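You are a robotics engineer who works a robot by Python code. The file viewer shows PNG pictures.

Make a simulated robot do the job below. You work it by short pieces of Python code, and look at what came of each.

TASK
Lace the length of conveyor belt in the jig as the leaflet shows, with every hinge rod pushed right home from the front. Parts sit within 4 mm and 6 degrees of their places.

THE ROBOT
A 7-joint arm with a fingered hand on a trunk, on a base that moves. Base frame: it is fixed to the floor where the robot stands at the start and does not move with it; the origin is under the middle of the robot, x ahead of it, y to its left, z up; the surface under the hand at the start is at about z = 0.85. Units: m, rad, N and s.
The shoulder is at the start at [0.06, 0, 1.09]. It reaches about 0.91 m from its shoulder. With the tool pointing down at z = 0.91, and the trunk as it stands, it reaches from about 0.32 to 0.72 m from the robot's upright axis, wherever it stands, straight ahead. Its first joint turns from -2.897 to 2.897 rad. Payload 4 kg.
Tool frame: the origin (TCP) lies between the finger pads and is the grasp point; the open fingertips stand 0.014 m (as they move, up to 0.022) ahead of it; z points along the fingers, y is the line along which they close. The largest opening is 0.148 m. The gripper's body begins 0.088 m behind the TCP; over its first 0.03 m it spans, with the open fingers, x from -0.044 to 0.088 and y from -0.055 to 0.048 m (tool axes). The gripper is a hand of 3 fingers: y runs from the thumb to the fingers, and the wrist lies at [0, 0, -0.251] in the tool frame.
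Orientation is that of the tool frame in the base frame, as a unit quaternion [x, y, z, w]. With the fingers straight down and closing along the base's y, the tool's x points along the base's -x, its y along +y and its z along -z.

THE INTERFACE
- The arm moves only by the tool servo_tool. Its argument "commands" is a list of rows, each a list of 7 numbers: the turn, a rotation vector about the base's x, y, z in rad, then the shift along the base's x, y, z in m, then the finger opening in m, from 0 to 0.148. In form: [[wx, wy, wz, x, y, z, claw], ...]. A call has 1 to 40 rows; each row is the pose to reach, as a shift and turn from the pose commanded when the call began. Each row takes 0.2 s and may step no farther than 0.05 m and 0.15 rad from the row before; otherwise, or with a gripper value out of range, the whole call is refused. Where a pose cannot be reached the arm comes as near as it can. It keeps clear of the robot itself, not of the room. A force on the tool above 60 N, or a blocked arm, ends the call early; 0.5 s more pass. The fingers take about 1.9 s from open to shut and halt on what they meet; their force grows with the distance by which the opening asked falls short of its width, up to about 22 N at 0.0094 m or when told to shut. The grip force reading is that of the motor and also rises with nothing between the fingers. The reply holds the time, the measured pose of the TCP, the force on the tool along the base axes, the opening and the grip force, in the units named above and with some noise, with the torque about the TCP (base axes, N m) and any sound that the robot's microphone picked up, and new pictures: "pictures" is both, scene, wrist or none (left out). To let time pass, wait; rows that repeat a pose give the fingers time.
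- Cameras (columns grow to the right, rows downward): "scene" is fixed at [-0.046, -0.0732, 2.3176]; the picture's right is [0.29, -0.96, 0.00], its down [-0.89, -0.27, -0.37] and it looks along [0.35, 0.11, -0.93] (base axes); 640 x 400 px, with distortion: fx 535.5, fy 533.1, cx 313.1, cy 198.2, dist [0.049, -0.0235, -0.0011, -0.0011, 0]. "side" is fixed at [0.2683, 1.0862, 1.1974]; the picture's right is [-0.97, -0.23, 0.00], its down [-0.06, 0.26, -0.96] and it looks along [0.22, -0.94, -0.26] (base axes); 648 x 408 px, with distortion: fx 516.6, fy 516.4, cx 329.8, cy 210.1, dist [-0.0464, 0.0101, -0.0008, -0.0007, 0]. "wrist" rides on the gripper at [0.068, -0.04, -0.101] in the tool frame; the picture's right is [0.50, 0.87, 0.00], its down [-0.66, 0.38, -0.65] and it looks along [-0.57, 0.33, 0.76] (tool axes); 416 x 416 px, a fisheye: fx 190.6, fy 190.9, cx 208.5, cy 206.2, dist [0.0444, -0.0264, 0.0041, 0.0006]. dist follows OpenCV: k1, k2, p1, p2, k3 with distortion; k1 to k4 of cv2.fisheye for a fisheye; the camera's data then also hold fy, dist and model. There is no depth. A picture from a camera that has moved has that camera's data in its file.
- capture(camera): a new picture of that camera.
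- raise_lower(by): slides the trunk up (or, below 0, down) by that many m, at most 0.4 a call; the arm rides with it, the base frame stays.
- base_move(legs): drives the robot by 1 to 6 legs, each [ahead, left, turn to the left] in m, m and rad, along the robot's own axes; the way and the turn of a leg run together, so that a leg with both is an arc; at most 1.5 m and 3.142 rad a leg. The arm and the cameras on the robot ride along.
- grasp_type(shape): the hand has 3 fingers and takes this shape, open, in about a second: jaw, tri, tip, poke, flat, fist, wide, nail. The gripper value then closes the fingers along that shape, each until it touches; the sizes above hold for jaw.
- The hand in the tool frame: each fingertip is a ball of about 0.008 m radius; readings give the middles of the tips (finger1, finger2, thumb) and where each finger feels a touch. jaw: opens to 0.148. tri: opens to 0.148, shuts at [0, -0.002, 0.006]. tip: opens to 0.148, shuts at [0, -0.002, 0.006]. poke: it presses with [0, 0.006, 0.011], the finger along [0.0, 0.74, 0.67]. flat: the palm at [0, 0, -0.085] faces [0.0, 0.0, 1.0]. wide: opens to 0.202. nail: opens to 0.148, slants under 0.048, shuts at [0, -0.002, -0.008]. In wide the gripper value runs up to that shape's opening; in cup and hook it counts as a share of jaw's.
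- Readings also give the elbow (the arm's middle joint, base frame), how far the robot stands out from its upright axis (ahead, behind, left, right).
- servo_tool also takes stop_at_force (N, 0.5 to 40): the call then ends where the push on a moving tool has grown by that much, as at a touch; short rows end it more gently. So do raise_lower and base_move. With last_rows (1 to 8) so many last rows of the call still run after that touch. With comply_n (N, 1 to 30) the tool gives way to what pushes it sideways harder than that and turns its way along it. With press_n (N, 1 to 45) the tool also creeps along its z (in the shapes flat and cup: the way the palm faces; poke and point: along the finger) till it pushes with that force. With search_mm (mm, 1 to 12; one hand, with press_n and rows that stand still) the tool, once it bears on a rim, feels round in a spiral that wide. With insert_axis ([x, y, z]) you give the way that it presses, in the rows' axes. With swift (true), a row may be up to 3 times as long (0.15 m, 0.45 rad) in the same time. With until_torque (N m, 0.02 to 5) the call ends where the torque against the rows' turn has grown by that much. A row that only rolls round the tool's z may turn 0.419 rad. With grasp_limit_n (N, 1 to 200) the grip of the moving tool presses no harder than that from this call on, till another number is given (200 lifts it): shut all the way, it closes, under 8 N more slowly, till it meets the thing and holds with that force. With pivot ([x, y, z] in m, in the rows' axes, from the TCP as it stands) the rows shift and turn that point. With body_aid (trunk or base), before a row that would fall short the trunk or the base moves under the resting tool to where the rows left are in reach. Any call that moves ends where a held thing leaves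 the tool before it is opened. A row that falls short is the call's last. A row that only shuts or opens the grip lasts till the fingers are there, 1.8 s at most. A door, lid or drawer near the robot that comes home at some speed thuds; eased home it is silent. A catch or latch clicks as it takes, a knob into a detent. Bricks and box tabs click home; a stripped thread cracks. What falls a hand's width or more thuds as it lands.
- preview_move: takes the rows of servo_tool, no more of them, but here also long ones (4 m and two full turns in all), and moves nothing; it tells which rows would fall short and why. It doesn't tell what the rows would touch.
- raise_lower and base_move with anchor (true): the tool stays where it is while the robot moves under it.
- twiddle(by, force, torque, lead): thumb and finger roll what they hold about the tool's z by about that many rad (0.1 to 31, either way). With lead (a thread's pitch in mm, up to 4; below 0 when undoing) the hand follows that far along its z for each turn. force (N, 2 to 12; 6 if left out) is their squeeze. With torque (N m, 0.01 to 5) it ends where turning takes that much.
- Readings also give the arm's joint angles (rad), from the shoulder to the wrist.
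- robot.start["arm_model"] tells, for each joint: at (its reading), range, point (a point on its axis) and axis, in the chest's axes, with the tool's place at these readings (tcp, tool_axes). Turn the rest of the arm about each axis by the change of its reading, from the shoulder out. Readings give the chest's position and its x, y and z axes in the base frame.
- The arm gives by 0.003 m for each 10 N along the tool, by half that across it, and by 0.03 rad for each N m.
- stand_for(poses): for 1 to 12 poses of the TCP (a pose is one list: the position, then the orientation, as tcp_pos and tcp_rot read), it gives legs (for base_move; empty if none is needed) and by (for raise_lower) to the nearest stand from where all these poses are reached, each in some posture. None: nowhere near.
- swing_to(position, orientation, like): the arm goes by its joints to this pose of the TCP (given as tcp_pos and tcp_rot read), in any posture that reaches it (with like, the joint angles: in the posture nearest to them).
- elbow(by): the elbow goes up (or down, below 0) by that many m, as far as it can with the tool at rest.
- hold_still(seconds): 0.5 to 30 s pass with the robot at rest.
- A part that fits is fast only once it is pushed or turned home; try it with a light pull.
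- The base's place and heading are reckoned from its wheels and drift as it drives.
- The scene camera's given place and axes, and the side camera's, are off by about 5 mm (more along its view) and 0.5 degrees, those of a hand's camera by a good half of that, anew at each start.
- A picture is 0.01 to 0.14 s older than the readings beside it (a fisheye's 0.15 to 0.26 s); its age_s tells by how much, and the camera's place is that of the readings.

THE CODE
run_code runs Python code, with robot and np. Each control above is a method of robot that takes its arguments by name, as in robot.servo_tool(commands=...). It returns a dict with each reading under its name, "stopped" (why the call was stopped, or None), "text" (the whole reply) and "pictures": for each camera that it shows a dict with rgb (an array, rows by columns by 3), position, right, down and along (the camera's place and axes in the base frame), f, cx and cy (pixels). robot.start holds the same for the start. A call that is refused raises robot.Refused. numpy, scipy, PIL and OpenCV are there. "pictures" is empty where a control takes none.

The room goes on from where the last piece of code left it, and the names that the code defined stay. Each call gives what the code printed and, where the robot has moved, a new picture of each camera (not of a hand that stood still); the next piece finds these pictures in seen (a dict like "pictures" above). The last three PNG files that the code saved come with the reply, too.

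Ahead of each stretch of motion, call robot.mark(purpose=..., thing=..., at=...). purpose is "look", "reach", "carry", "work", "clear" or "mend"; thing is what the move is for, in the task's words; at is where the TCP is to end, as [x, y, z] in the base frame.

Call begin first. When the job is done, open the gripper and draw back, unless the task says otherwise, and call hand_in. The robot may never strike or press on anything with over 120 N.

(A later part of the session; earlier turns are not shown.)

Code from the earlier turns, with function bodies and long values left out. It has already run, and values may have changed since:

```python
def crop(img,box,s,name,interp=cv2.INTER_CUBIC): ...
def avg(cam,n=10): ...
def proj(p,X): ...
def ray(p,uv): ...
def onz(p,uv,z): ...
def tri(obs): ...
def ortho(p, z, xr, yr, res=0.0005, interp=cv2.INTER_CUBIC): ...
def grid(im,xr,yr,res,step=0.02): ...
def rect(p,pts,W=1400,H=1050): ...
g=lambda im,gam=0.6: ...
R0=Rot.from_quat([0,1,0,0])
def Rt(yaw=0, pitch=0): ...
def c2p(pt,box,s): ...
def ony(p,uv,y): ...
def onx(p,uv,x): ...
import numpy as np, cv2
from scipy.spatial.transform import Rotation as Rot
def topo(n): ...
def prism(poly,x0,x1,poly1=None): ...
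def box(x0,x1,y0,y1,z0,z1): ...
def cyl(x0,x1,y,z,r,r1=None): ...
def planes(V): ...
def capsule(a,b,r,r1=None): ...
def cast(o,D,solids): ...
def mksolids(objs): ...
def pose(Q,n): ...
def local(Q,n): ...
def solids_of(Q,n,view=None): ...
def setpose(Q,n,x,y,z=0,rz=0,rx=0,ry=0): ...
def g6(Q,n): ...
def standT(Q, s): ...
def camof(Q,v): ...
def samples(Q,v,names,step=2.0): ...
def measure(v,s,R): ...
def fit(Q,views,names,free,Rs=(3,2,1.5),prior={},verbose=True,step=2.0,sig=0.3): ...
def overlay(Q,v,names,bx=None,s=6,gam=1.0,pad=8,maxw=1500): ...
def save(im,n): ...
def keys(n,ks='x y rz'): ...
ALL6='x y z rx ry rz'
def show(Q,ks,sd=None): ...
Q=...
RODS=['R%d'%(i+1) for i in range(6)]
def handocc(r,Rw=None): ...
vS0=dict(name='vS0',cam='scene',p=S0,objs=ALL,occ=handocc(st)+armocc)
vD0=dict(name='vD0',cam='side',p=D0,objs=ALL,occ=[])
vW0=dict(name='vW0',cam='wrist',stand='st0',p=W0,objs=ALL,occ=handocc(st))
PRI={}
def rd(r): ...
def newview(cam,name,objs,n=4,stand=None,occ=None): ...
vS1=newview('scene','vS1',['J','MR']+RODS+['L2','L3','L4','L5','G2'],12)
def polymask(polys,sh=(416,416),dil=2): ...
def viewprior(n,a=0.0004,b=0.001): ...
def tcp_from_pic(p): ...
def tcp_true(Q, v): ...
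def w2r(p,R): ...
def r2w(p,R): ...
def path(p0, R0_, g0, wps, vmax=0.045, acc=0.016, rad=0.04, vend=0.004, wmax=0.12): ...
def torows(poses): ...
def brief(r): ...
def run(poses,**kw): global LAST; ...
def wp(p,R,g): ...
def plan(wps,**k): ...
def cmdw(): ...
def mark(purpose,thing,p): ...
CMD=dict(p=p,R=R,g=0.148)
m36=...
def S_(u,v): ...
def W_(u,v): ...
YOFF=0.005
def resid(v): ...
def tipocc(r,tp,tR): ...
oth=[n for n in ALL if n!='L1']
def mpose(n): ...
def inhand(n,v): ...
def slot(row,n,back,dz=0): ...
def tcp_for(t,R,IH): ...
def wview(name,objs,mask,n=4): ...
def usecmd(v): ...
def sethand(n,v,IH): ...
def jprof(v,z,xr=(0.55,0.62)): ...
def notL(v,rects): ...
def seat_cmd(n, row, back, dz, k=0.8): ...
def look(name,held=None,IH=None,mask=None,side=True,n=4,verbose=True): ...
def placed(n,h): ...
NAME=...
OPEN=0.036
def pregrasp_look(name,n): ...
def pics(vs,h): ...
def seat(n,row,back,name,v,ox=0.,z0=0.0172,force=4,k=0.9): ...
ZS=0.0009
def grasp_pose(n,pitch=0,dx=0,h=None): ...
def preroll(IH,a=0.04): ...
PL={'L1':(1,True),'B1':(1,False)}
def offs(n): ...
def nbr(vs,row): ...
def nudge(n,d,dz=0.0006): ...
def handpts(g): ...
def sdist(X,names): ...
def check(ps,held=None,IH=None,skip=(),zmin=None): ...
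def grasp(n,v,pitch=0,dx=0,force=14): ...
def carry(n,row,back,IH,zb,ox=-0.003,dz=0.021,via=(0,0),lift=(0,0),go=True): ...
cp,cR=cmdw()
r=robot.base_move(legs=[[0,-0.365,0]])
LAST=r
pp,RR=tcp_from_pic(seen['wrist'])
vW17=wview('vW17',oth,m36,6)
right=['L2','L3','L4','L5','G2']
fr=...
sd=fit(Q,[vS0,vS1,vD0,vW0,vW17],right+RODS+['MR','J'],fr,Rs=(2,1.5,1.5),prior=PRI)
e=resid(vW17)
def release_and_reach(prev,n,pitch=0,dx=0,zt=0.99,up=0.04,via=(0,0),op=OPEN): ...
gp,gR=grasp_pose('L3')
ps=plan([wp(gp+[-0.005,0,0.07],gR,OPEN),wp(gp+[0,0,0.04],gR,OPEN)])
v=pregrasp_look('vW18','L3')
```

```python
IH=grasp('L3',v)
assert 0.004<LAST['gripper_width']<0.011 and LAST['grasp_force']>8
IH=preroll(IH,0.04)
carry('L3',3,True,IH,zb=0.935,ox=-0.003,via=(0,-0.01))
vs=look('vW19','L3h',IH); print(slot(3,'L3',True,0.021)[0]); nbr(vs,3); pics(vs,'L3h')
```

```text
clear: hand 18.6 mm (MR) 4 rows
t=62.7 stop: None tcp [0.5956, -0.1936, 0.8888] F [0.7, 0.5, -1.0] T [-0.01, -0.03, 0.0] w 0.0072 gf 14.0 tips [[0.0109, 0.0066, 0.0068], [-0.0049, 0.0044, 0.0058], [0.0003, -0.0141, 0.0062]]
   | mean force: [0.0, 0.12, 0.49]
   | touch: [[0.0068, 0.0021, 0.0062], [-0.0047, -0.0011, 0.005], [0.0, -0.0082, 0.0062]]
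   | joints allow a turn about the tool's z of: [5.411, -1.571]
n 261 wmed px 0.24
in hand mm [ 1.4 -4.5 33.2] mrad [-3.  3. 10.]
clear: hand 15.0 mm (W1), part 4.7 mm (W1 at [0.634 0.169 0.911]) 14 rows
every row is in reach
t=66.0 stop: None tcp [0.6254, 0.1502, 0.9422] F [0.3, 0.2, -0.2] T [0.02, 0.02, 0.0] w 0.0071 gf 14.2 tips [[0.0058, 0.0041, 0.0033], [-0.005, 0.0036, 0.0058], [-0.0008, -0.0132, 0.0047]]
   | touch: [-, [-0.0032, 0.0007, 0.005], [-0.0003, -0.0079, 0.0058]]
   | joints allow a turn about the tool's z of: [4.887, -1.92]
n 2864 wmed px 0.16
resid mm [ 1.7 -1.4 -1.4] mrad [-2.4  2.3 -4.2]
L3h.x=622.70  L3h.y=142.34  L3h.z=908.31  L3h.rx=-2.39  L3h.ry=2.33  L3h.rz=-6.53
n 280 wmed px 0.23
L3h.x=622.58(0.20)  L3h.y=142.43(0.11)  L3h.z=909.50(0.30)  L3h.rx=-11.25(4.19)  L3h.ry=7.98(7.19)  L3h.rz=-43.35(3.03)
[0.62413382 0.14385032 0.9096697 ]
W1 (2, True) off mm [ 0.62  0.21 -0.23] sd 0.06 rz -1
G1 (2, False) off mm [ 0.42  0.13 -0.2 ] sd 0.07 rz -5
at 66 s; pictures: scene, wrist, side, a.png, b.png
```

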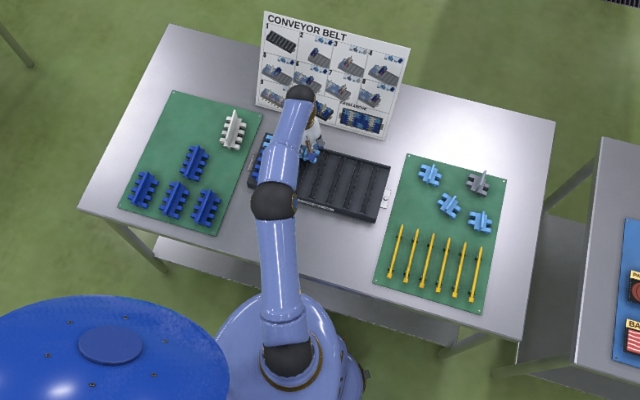

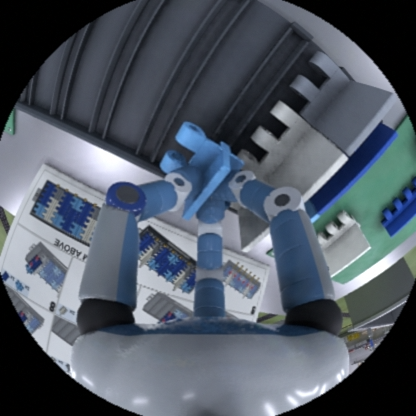

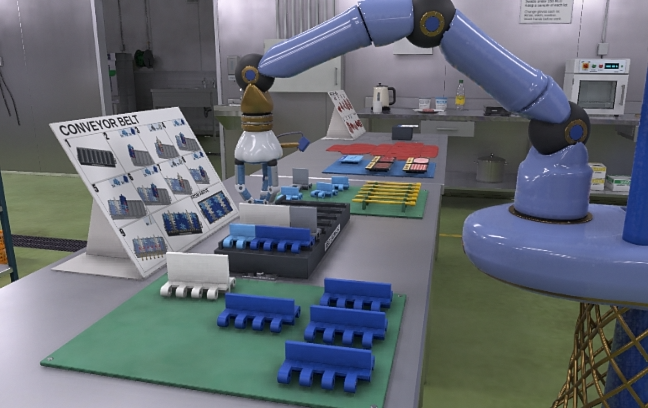

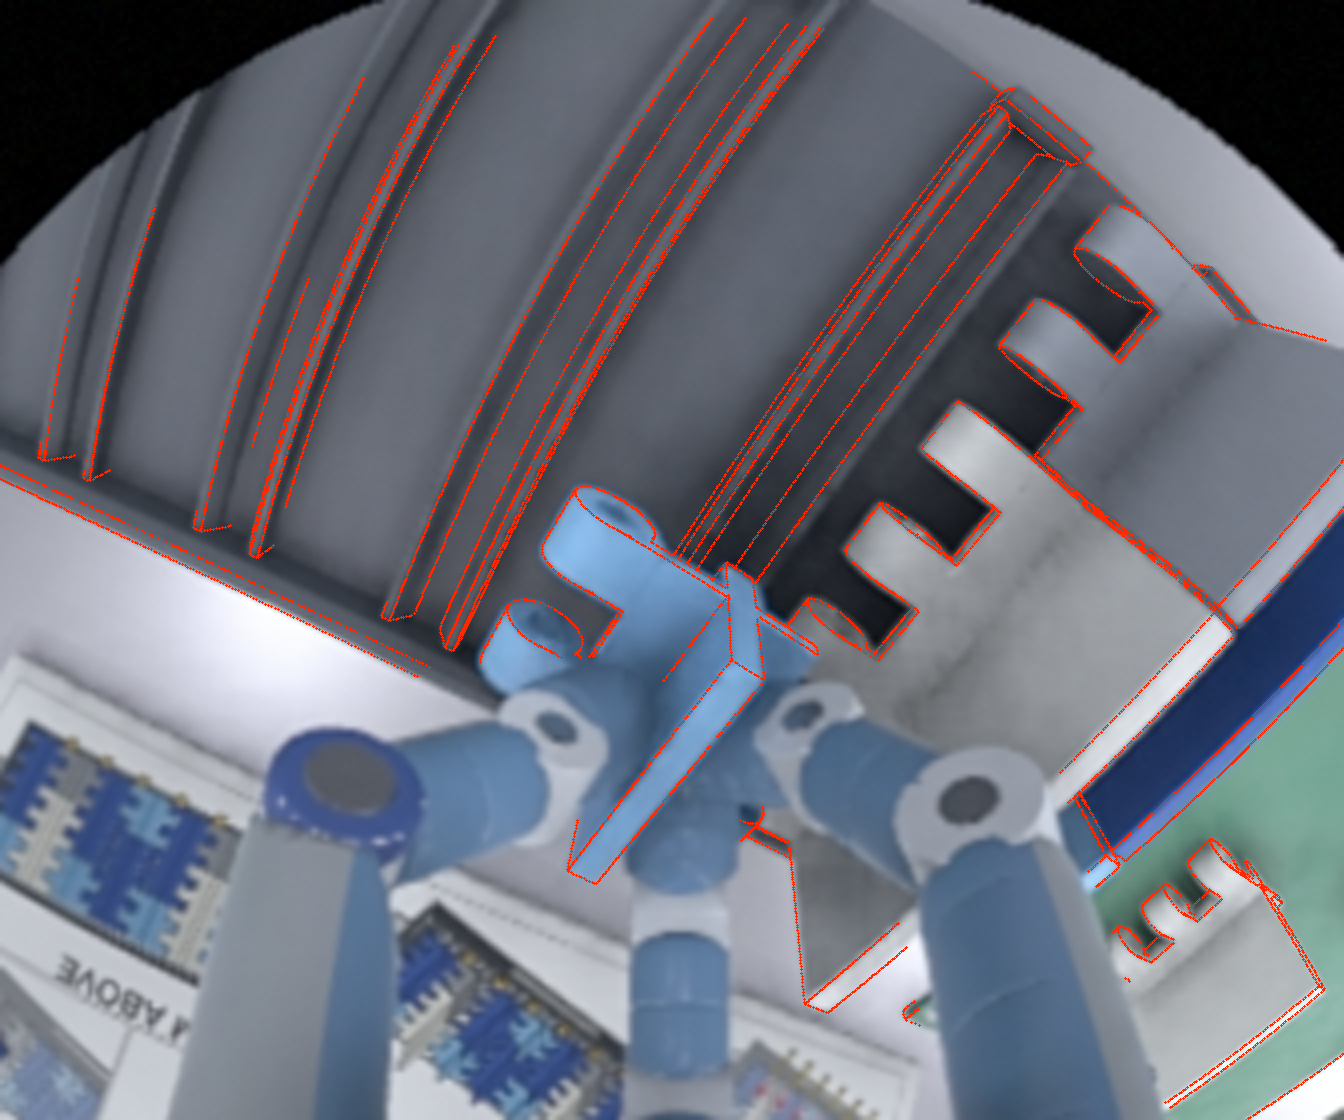

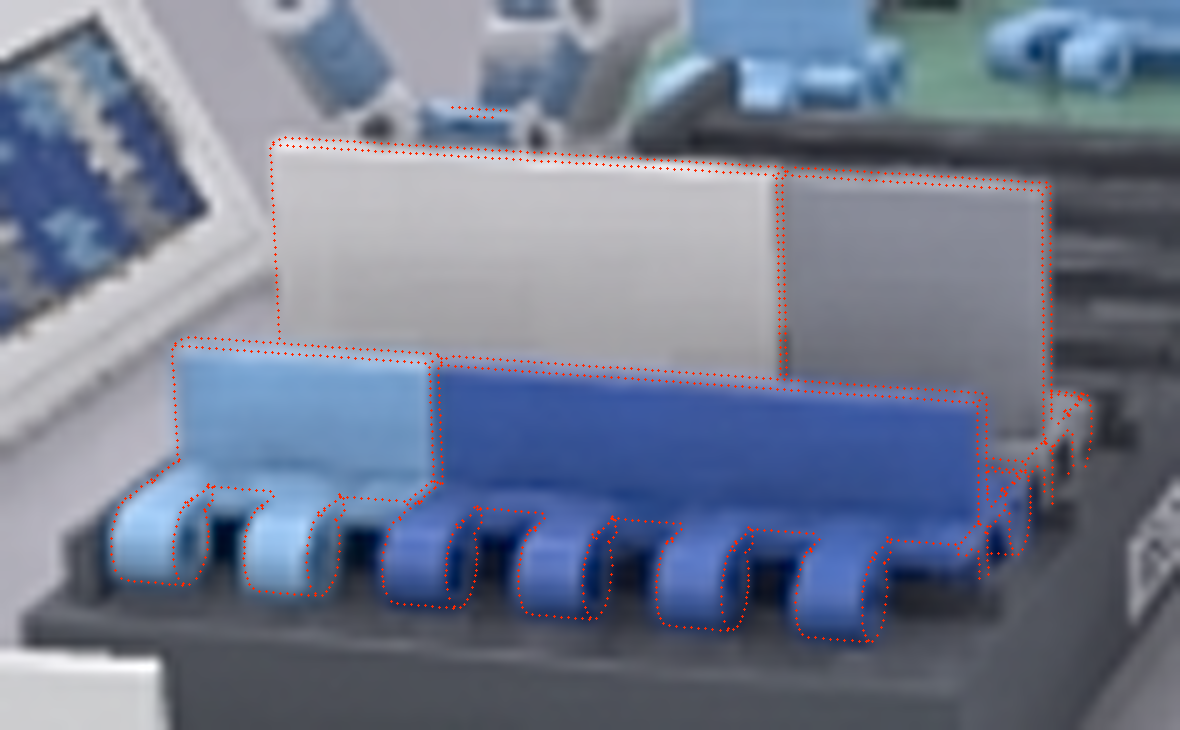

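```python
def seat(n,row,back,name,v,ox=0.,z0=0.019,force=4,k=0.9,wr=(0.3,0.6,0.3)):
    h=n+'h'; IH=inhand(h,v); ep,_=resid(v); c=ep*(1-np.array(wr))
    p1,R1=seat_cmd(h,row,back,z0,k); p2,_=seat_cmd(h,row,back,ZS-0.002,k); p1=p1+c*[1,1,0]+[ox,0,0]; p2=p2+c+[ox,0,0]
    ps=[wp(p1,R1,0)]+[wp(p1+(p2-p1)*u,R1,0) for u in (0.15,0.4,0.62,0.8,0.92,1)]
    mark('carry',NAME[n[0]],p2); r=run(ps,stop_at_force=force)
    vs=look(name,h,IH,verbose=False)
    if r['stopped']:
        tp,_=tcp_true(Q,vs[0]); CMD['p']=w2r(np.array([p2[0],p2[1],tp[2]]),R1)[0]
    t,R=mpose(h); ts,Rs=slot(row,n,back,ZS); print('OFF mm',((t-ts)*1e3).round(1),'mrad',((R*Rs.inv()).as_rotvec()*1e3).round(0))
    pics(vs,h); return vs
vs=seat('L3',3,True,'vW20',vs[0],ox=0.0005)
```

```text
t=67.6 stop: stopped in row 5: the force on the tool changed by as much as was asked; the commanded pose now lies on the row's line, as far along as the tool got tcp [0.6286, 0.1512, 0.9301] F [-1.1, 0.0, 0.2] T [0.02, 0.01, 0.0] w 0.0075 gf 14.0 tips [[0.0051, 0.0036, 0.0044], [-0.0064, 0.0038, 0.0045], [-0.0008, -0.0132, 0.0047]]
   | touch: [-, [-0.0027, 0.001, 0.0051], [0.0003, -0.0078, 0.0048]]
   | joints allow a turn about the tool's z of: [4.887, -1.92]
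   | stopped in row 5: the force on the tool changed by as much as was asked; the commanded pose now lies on the row's line, as far along as the tool got
   now at (world) [0.6251 0.1491 0.9293]
resid mm [ 1.3 -1.6  0. ] mrad [ 2.  -2.3 -4.7]
L3h.x=625.37  L3h.y=143.07  L3h.z=897.44  L3h.rx=3.31  L3h.ry=-3.76  L3h.rz=-2.80
L3h.x=624.83(0.21)  L3h.y=143.04(0.12)  L3h.z=897.69(0.38)  L3h.rx=3.41(5.23)  L3h.ry=15.03(6.52)  L3h.rz=-9.11(3.21)
OFF mm [ 0.7 -0.8  8.1] mrad [ 3. 15. -7.]
at 68 s; pictures: scene, wrist, side, a.png, b.png
```

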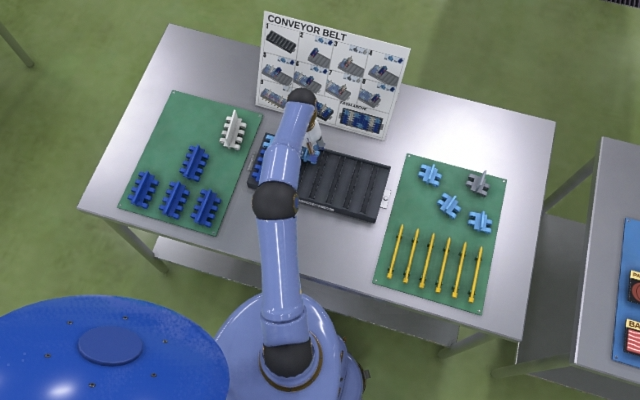

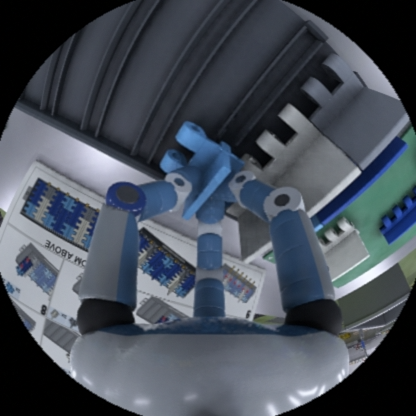

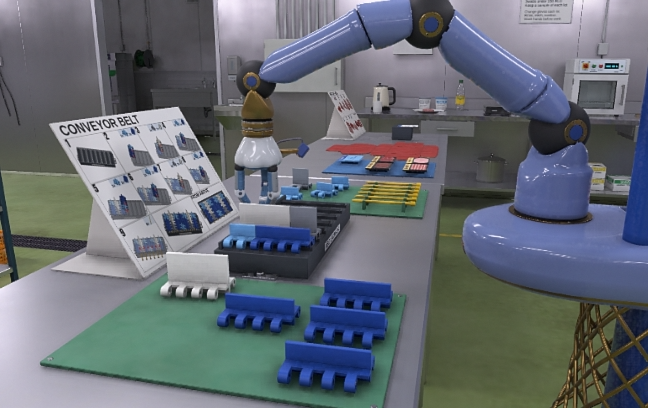

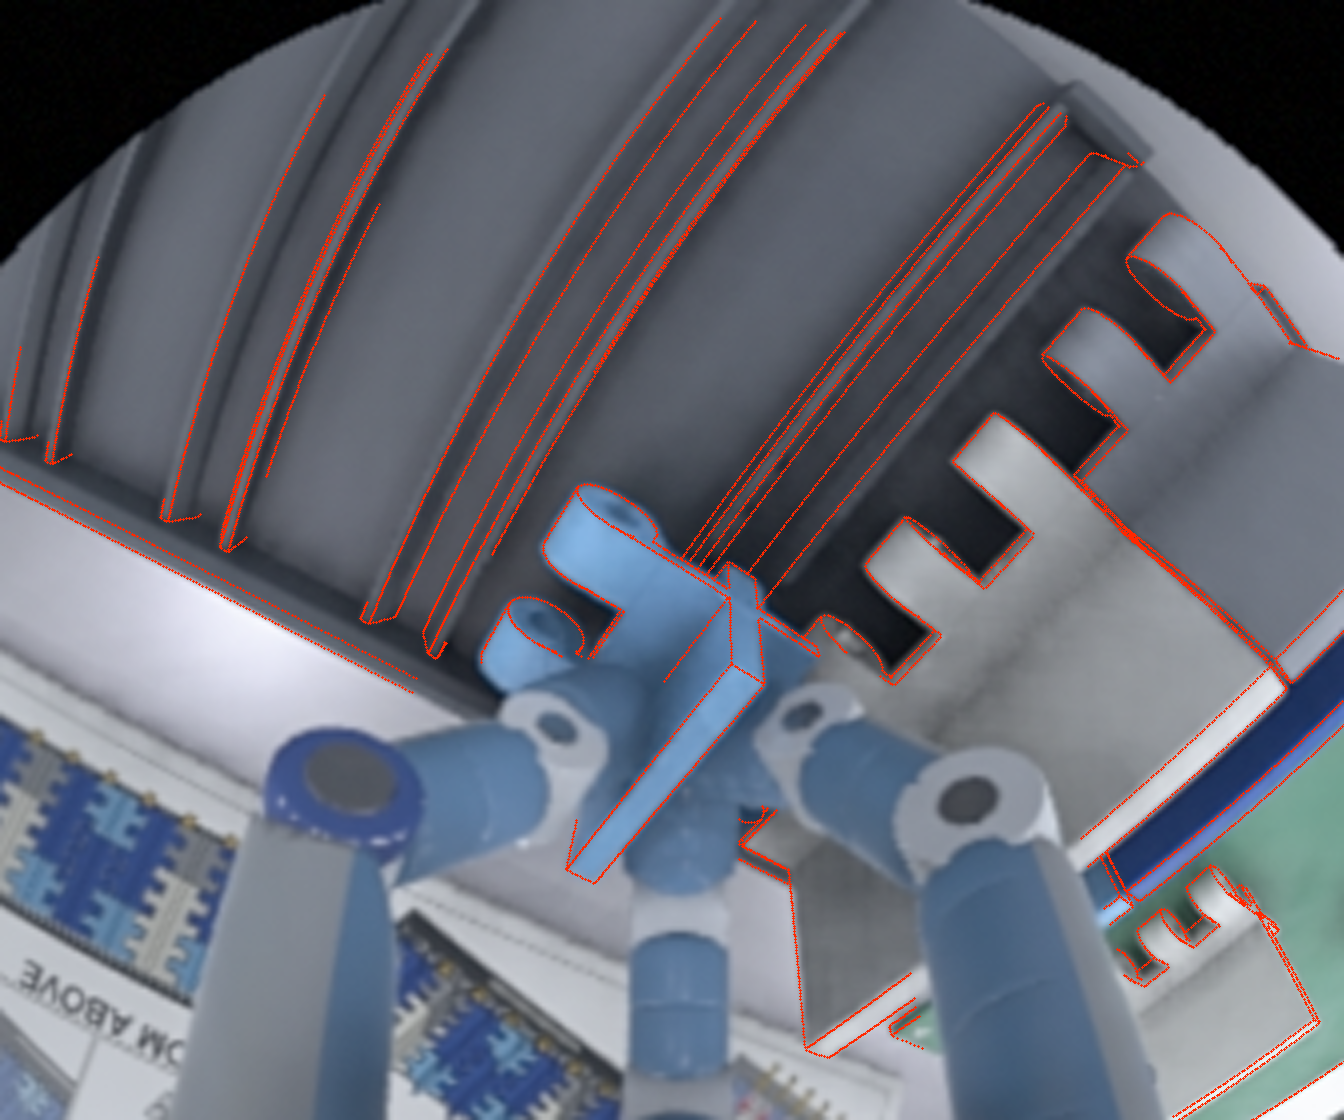

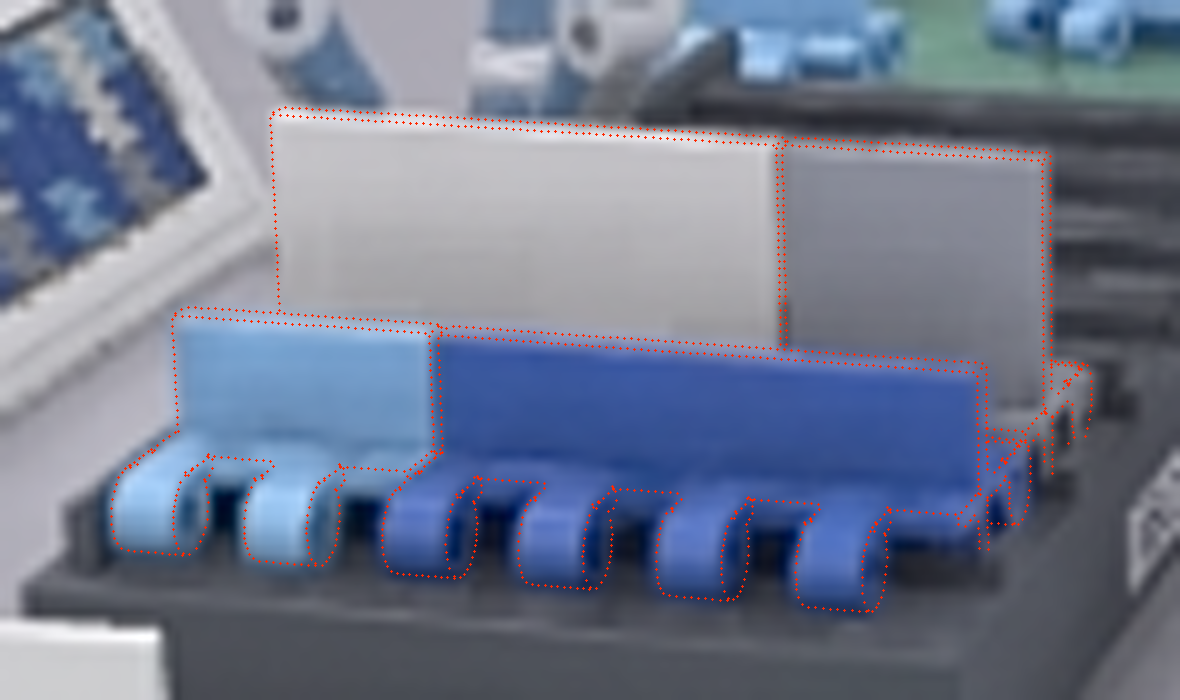

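```python
def seat_more(n,row,back,name,v,dx=0,dy=0,force=6):
    h=n+'h'; IH=inhand(h,v); t,R=mpose(h); ts,Rs=slot(row,n,back,ZS); cp,cR=cmdw(); dz=ts[2]-t[2]-0.002
    p2=cp+[dx,dy,dz]; m=max(3,int(-dz/0.003)); ps=[wp(cp+[dx,dy,dz*(i+1)/m],cR,0) for i in range(m)]
    mark('carry',NAME[n[0]],p2); r=run(ps,stop_at_force=force)
    vs=look(name,h,IH,verbose=False)
    if r['stopped']:
        tp,_=tcp_true(Q,vs[0]); CMD['p']=w2r(np.array([p2[0],p2[1],tp[2]]),cR)[0]
    t,R=mpose(h); print('OFF mm',((t-ts)*1e3).round(1),'mrad',((R*Rs.inv()).as_rotvec()*1e3).round(0))
    pics(vs[:1],h); return vs
vs=seat_more('L3',3,True,'vW21',vs[0],dx=-0.0008,dy=0.0007)
```

```text
t=68.7 stop: None tcp [0.6278, 0.1525, 0.9219] F [-1.0, -1.0, 2.0] T [-0.01, -0.02, -0.02] w 0.0075 gf 14.6 tips [[0.0051, 0.0036, 0.0044], [-0.0064, 0.0038, 0.0045], [-0.0008, -0.0132, 0.0047]]
   | touch: [-, [-0.0036, 0.0015, 0.0055], [-0.0001, -0.0074, 0.0045]]
   | joints allow a turn about the tool's z of: [4.887, -1.92]
resid mm [ 1.2 -1.5  1.1] mrad [ 2.1 -2.6 -4.3]
L3h.x=624.06  L3h.y=143.90  L3h.z=888.70  L3h.rx=3.52  L3h.ry=14.67  L3h.rz=-8.64
L3h.x=624.13(0.21)  L3h.y=143.86(0.12)  L3h.z=889.07(0.35)  L3h.rx=1.53(5.06)  L3h.ry=12.25(6.40)  L3h.rz=-5.42(3.19)
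OFF mm [-0.   0.  -0.5] mrad [ 2. 12. -3.]
at 69 s; pictures: scene, wrist, side, a.png
```

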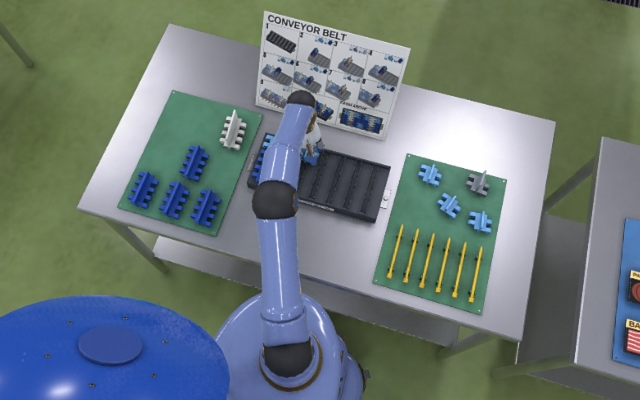

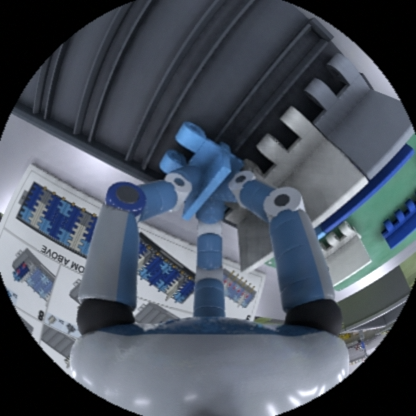

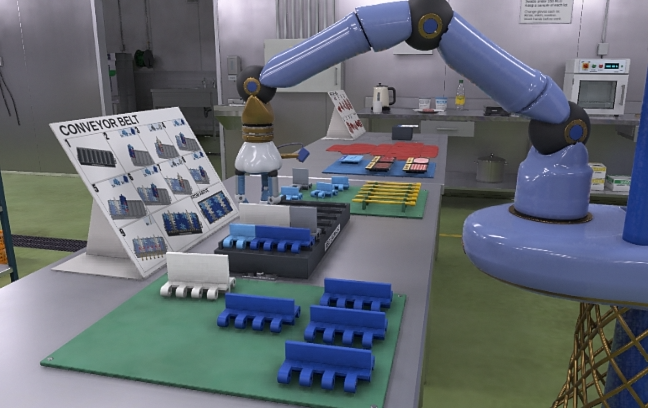

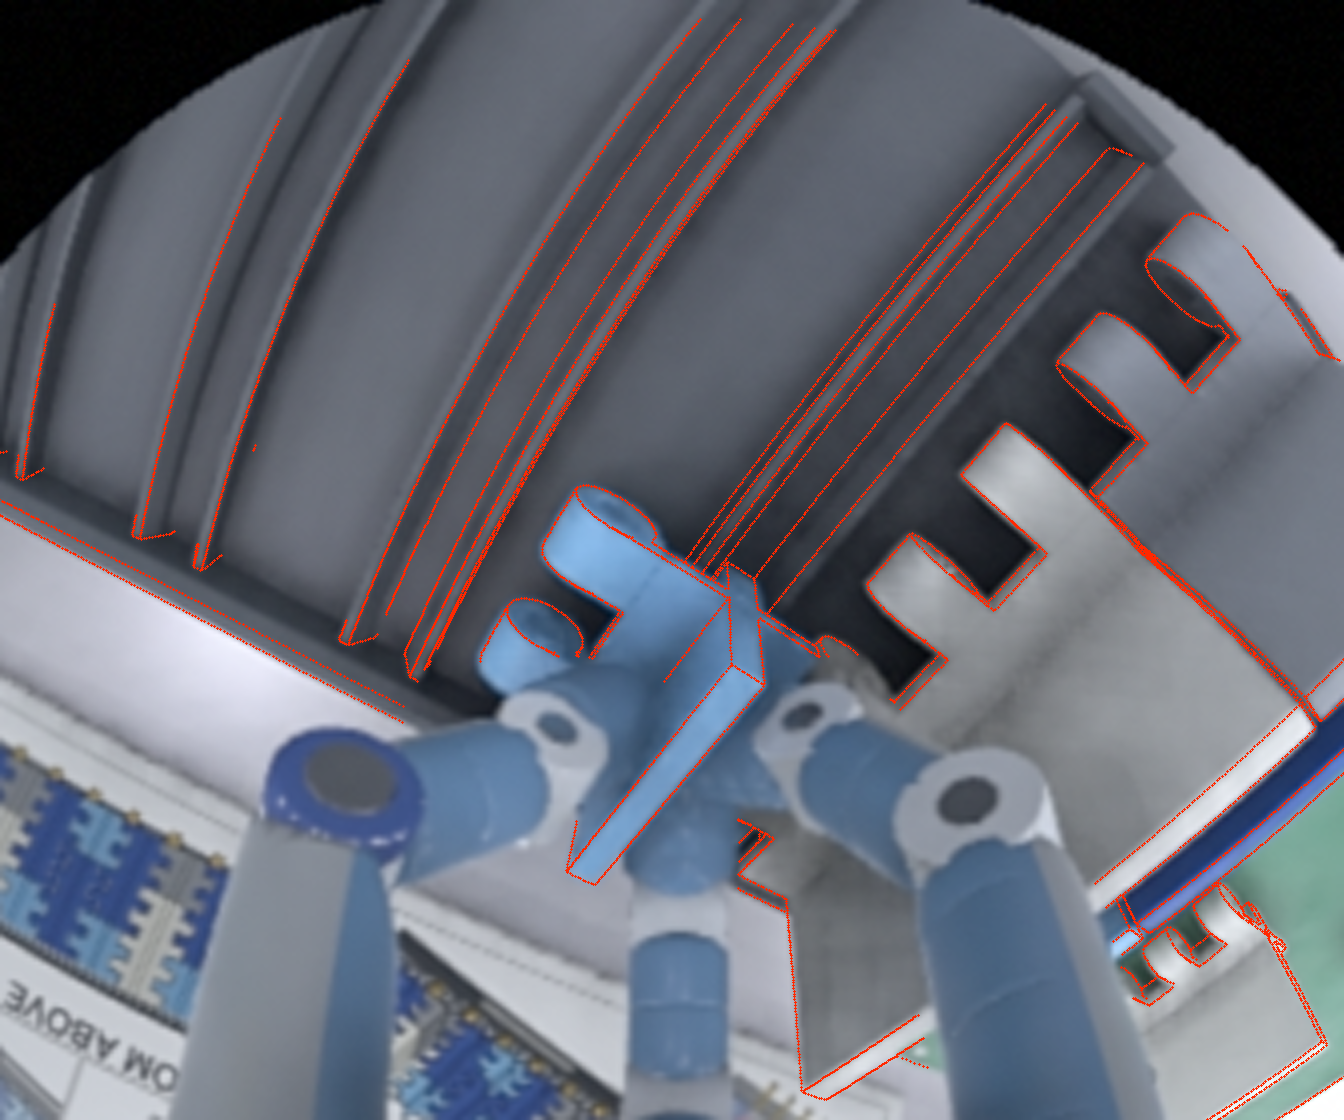

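```python
placed('L3','L3h'); PL['L3']=(3,True)
Q['stM.x']+=0.0009; Q['stM.y']-=0.0012; Q['stM.rz']=-0.002
release_and_reach('L3','B2',zt=1.0)
v=pregrasp_look('vW22','B2')
```

```text
clear: hand -1.2 mm (W1) 1 rows
Traceback (most recent call last):
  File "code39", line 4, in <module>
    release_and_reach('L3','B2',zt=1.0)
    ~~~~~~~~~~~~~~~~~^^^^^^^^^^^^^^^^^^
  File "code35", line 5, in release_and_reach
    ps=[wp(cp,cR,op)]; assert check(ps,skip=[prev])>0.001; run(ps)
                              ^^^^^^^^^^^^^^^^^^^^^^^^^^^
AssertionError
at 69 s; pictures: none, as the robot has not moved
```

```python
cp,cR=cmdw(); print(cp,(cR*R0.inv()).as_rotvec(),tcp_true(Q,vs[0])[0],mpose('L3')[0],mpose('W1')[0])
for op in (0.02,0.024,0.028,0.036):
    hp,rad=handpts(op); X=cR.apply(hp)+cp; d,w=sdist(X,['W1']); i=d.argmin(); print(op,i,hp[i].round(4),X[i].round(4),round(d[i]-rad,4))
```

```text
[0.62534742 0.14850901 0.91920858] [-0.03280521 -0.01152003  0.04648313] [0.62652305 0.14696657 0.92033738] [0.62413213 0.14385768 0.88906546] [0.59947062 0.19492053 0.88933928]
0.02 9 [-0.0173  0.01    0.0055] [0.6423 0.1591 0.9136] 0.0004
0.024 9 [-0.0191  0.011   0.0055] [0.6439 0.1602 0.9136] -0.0002
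0.028 0 [0.0208 0.012  0.0055] [0.6041 0.1593 0.9131] -0.0001
0.036 0 [0.0242 0.014  0.0055] [0.6005 0.1612 0.913 ] -0.0012
at 69 s; pictures: none, as the robot has not moved
```

```python
def grasp_pose(n,pitch=0,dx=0,h=None):
    if h is None: h=0.0368 if n[0] in 'BL' else 0.046
    yaw=Q[n+'.rz']; Rz=Rot.from_euler('z',yaw)
    return np.array([Q[n+'.x'],Q[n+'.y'],Q['tz']+Q['mt']+h])+Rz.apply([dx,YOFF,0]),Rt(yaw,pitch)
def release_and_reach(prev,n,pitch=0,dx=0,zt=0.99,up=0.04,via=(0,0),op=OPEN,ease=0.0):
    cp,cR=cmdw(); gp,gR=grasp_pose(n,pitch,dx); pre=gp+[0,0,up]
    mark('clear',NAME[prev[0]],cp+[0,0,0.05])
    ps=[wp(cp+[0,0,ease],cR,op)]; assert check(ps,skip=[prev])>-0.002; run(ps)
    zt=max(zt,cp[2]+0.055)
    ps=plan([wp([cp[0],cp[1],zt],cR,op),wp([pre[0]+via[0],pre[1]+via[1],zt-0.015],gR,OPEN),wp(pre,gR,OPEN)],rad=0.03)
    c=check(ps); pv=robot.preview_move(commands=torows(ps))['text'].split('\n')[0]; print(pv); assert c>-0.001 and 'every row' in pv
    mark('reach',NAME[n[0]],gp)
    return run(ps)
release_and_reach('L3','B2',zt=1.0,ease=0.0013)
v=pregrasp_look('vW22','B2')
```

```text
clear: hand -0.9 mm (W1) 1 rows
t=69.4 stop: None tcp [0.6278, 0.1527, 0.9219] F [-0.1, -0.7, 0.4] T [0.02, -0.01, -0.01] w 0.01 gf 0.0 tips [[0.0073, 0.0061, 0.0049], [-0.0077, 0.0051, 0.0055], [-0.0003, -0.0155, 0.0063]]
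   | touch: [-, [-0.004, 0.0012, 0.0049], [0.0004, -0.0085, 0.0058]]
   | joints allow a turn about the tool's z of: [4.887, -1.92]
clear: hand 1.0 mm (L3) 15 rows
every row is in reach
t=73.2 stop: None tcp [0.5148, 0.4709, 0.9331] F [0.2, -0.8, 0.1] T [0.02, 0.0, -0.01] w 0.0362 gf 0.1 tips [[0.0213, 0.0131, 0.0061], [-0.0217, 0.0131, 0.0068], [-0.0001, -0.0261, 0.0056]]
   | joints allow a turn about the tool's z of: [4.014, -2.269]
n 1515 wmed px 0.13
resid mm [ 0.9 -0.2  0.9] mrad [-3.4 -8.8  5.8]
B2.x=512.89  B2.y=462.70  B2.rz=13.54
n 508 wmed px 0.14
B2.x=513.00(0.05)  B2.y=462.70(0.06)  B2.rz=12.71(1.43)
at 73 s; pictures: scene, wrist, side, a.png
```

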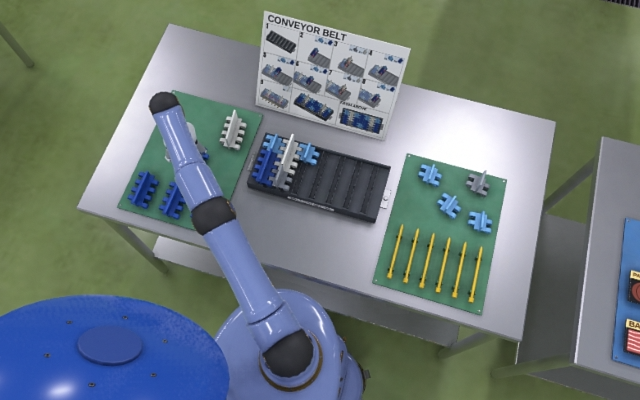

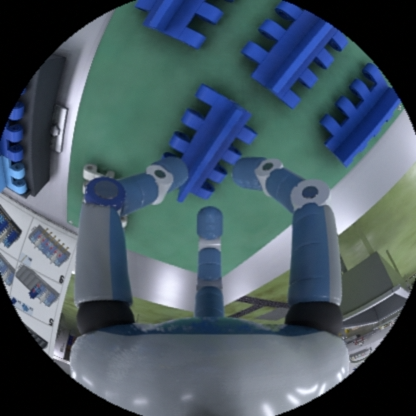

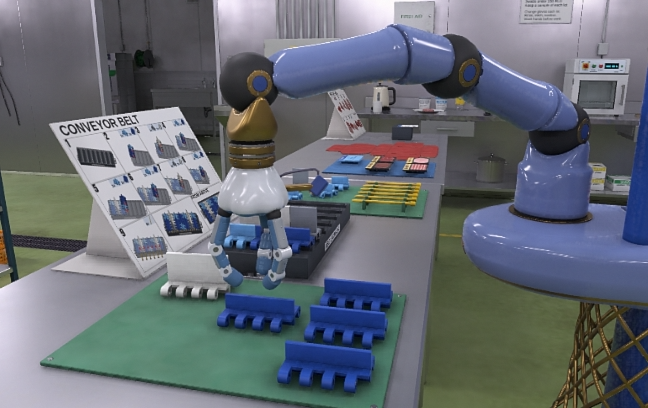

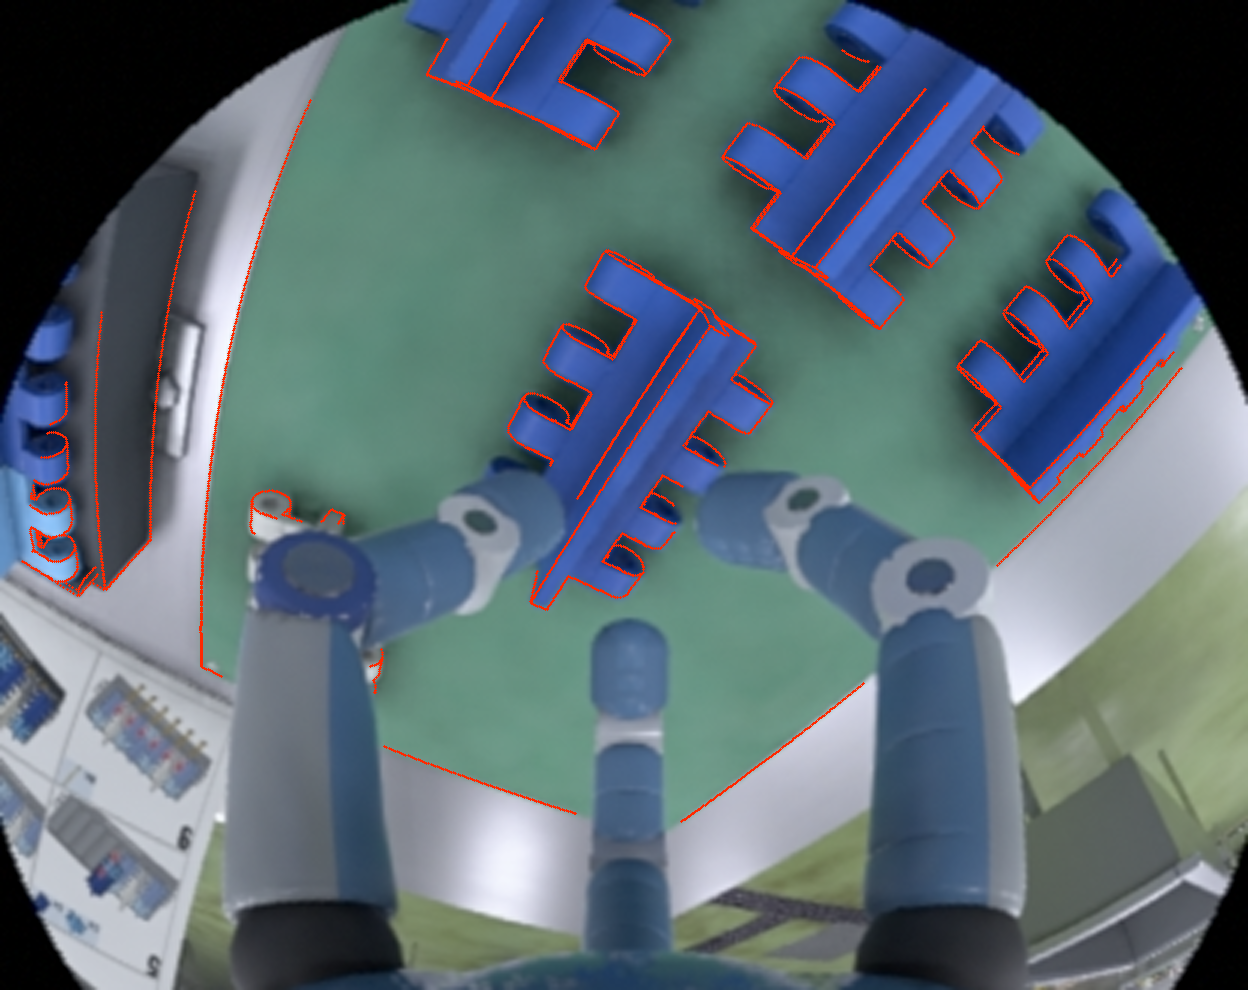

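```python
def release_and_reach(prev,n,pitch=0,dx=0,zt=0.99,up=0.04,via=(0,0),op=OPEN):
    cp,cR=cmdw(); gp,gR=grasp_pose(n,pitch,dx); pre=gp+[0,0,up]
    mark('clear',NAME[prev[0]],cp+[0,0,0.05])
    ps=[wp(cp,cR,op)]; assert check(ps,skip=[prev])>-0.002; run(ps)
    zt=max(zt,cp[2]+0.055)
    ps=plan([wp([cp[0],cp[1],zt],cR,op),wp([pre[0]+via[0],pre[1]+via[1],zt-0.015],gR,OPEN),wp(pre,gR,OPEN)],rad=0.03)
    c=check(ps); pv=robot.preview_move(commands=torows(ps))['text'].split('\n')[0]; print(pv); assert c>-0.001 and 'every row' in pv
    mark('reach',NAME[n[0]],gp)
    return run(ps)
IH=grasp('B2',v)
assert 0.004<LAST['gripper_width']<0.011 and LAST['grasp_force']>8
IH=preroll(IH,0.04)
carry('B2',3,False,IH,zb=0.972,ox=-0.0035,via=(-0.01,-0.004),lift=(-0.008,-0.01))
vs=look('vW23','B2h',IH); print(slot(3,'B2',False,0.021)[0]); nbr(vs,3); pics(vs,'B2h')
```

```text
clear: hand 989.5 mm (J) 4 rows
t=76.2 stop: None tcp [0.5136, 0.4697, 0.8909] F [-0.2, 0.5, -0.2] T [-0.03, 0.01, 0.0] w 0.0076 gf 14.0 tips [[0.0069, 0.0041, 0.0069], [-0.0073, 0.0054, 0.005], [0.0004, -0.0134, 0.0057]]
   | mean force: [-0.09, -0.02, 0.56]
   | touch: [[0.0033, 0.0009, 0.0047], -, [-0.0005, -0.0079, 0.0056]]
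   | joints allow a turn about the tool's z of: [4.014, -2.269]
n 442 wmed px 0.24
in hand mm [-1.  -5.3 35.5] mrad [-1.  9. 12.]
clear: hand 14.8 mm (W1), part 4.3 mm (L3 at [0.595 0.141 0.925]) 15 rows
every row is in reach
t=79.6 stop: None tcp [0.5452, 0.1527, 0.9453] F [0.3, 0.0, 0.0] T [0.0, 0.03, 0.01] w 0.0081 gf 14.0 tips [[0.0044, 0.0038, 0.0058], [-0.0051, 0.0041, 0.0048], [-0.0004, -0.0125, 0.0045]]
   | touch: [-, -, [0.0, -0.0081, 0.0042]]
   | joints allow a turn about the tool's z of: [5.061, -2.443]
n 2505 wmed px 0.18
resid mm [ 0.9 -1.1  4.3] mrad [ 0.5 -3.5  3.2]
B2h.x=545.49  B2h.y=142.99  B2h.z=913.95  B2h.rx=0.50  B2h.ry=-3.51  B2h.rz=0.91
n 534 wmed px 0.25
B2h.x=544.98(0.11)  B2h.y=143.53(0.09)  B2h.z=915.79(0.19)  B2h.rx=-1.89(3.18)  B2h.ry=5.40(3.56)  B2h.rz=21.52(1.63)
[0.54793402 0.14402513 0.9096697 ]
W1 (2, True) off mm [ 0.68  0.2  -0.23] sd 0.24 rz -1
G1 (2, False) off mm [ 0.42 -0.06 -0.2 ] sd 0.08 rz -5
L3 (3, True) off mm [ 0.31 -0.18 -0.5 ] sd 0.25 rz -4
at 80 s; pictures: scene, wrist, side, a.png, b.png
```

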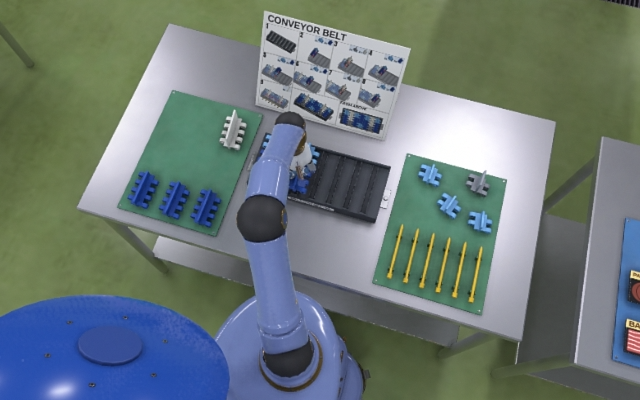

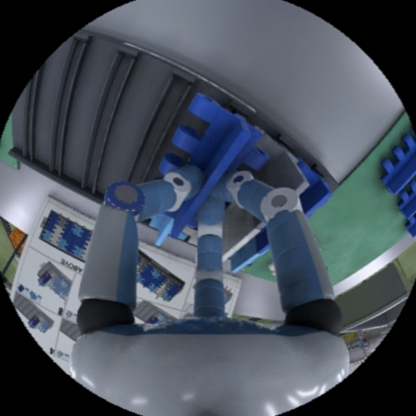

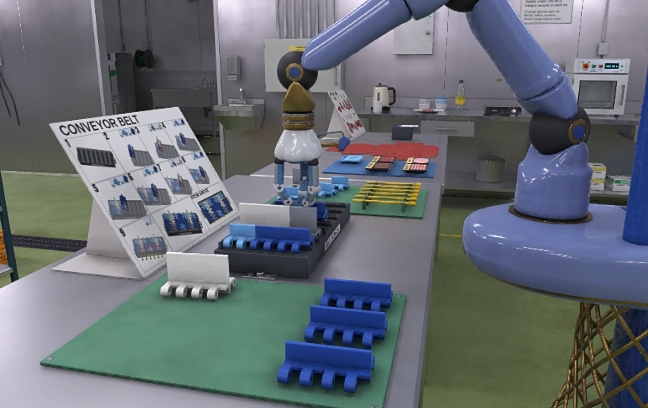

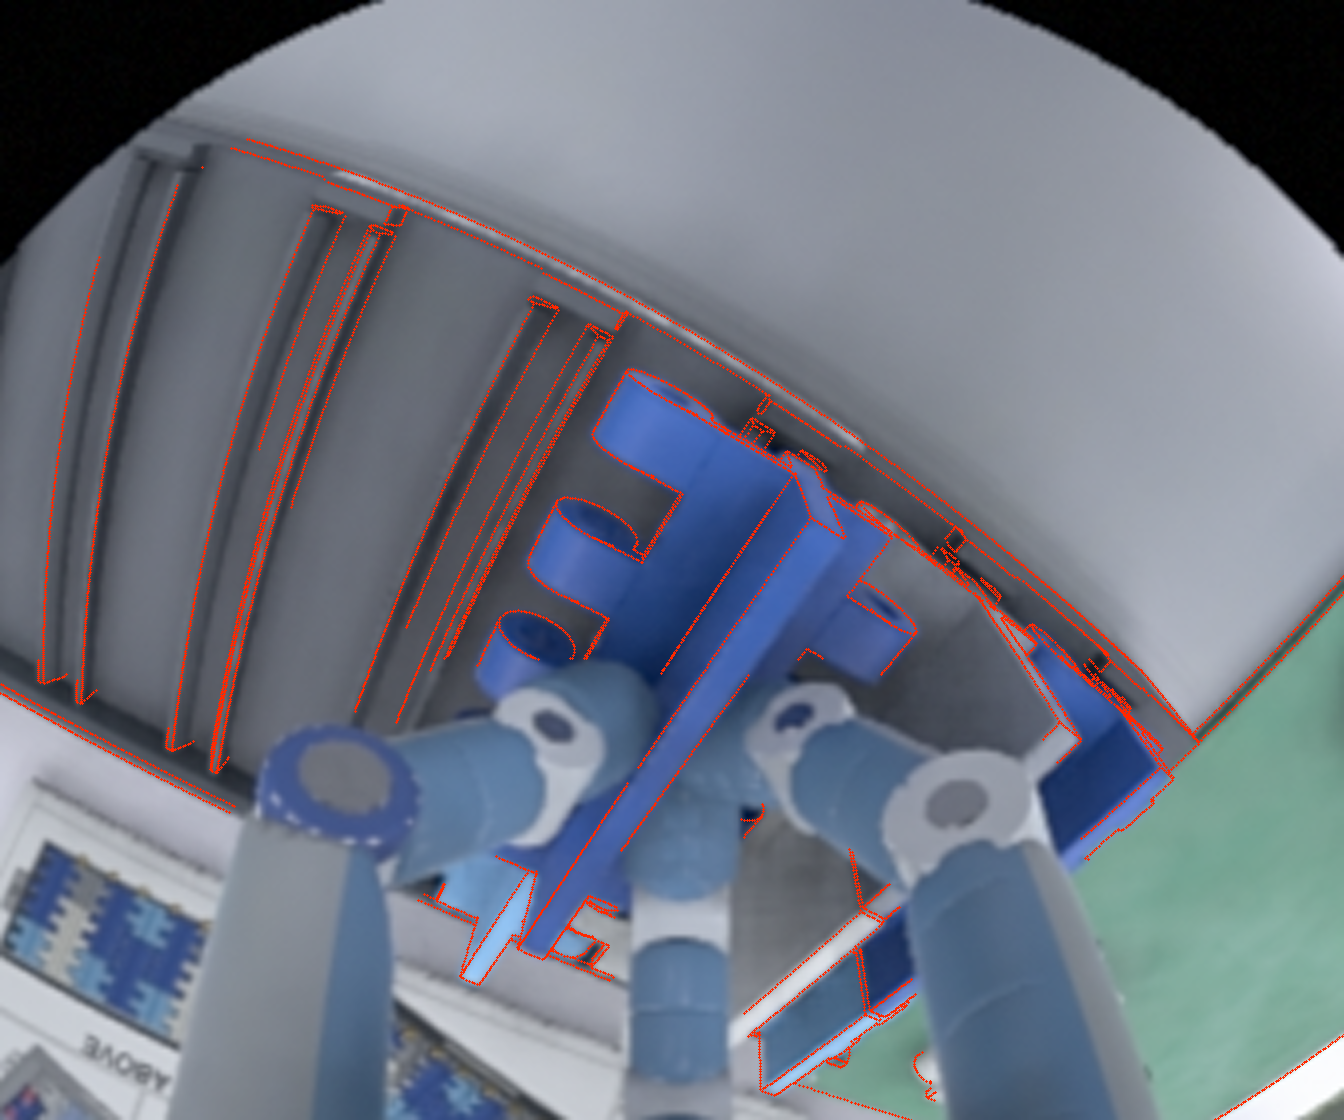

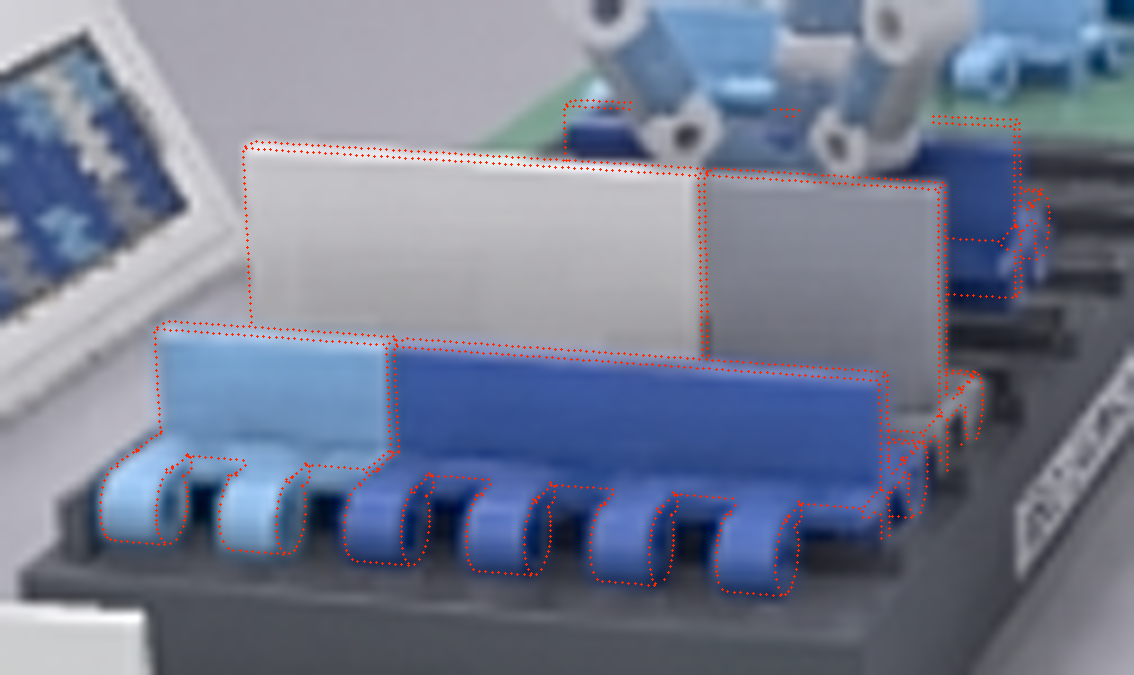

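```python
IH=inhand('B2h',vs[0])
for i in range(3):
    p=robot.capture(camera='wrist')['pictures']['wrist']; print(p['age_s'],p['position'],np.abs(p['rgb'].astype(float)-vs[0]['p']['f32']).mean())
vs=look('vW24','B2h',IH); print(slot(3,'B2',False,0.021)[0]); nbr(vs,3); pics(vs,'B2h')
```

```text
0.225 [0.4771 0.1145 1.0481] 3.398513101732002
0.225 [0.4771 0.1145 1.0481] 1.0124434672398914
0.225 [0.4771 0.1145 1.0481] 1.443868362456854
n 2232 wmed px 0.15
resid mm [ 0.9 -1.1  4.3] mrad [ 0.6 -3.7  3.3]
B2h.x=545.00  B2h.y=143.49  B2h.z=915.79  B2h.rx=-1.78  B2h.ry=5.24  B2h.rz=21.57
n 533 wmed px 0.24
B2h.x=545.01(0.11)  B2h.y=143.52(0.09)  B2h.z=915.77(0.19)  B2h.rx=-1.25(3.10)  B2h.ry=5.79(3.45)  B2h.rz=21.35(1.58)
[0.54793402 0.14402513 0.9096697 ]
W1 (2, True) off mm [ 0.68  0.19 -0.23] sd 0.23 rz -1
G1 (2, False) off mm [ 0.46 -0.15 -0.2 ] sd 0.08 rz -5
L3 (3, True) off mm [ 0.45 -0.24 -0.5 ] sd 0.28 rz -5
at 80 s; pictures: a.png, b.png
```

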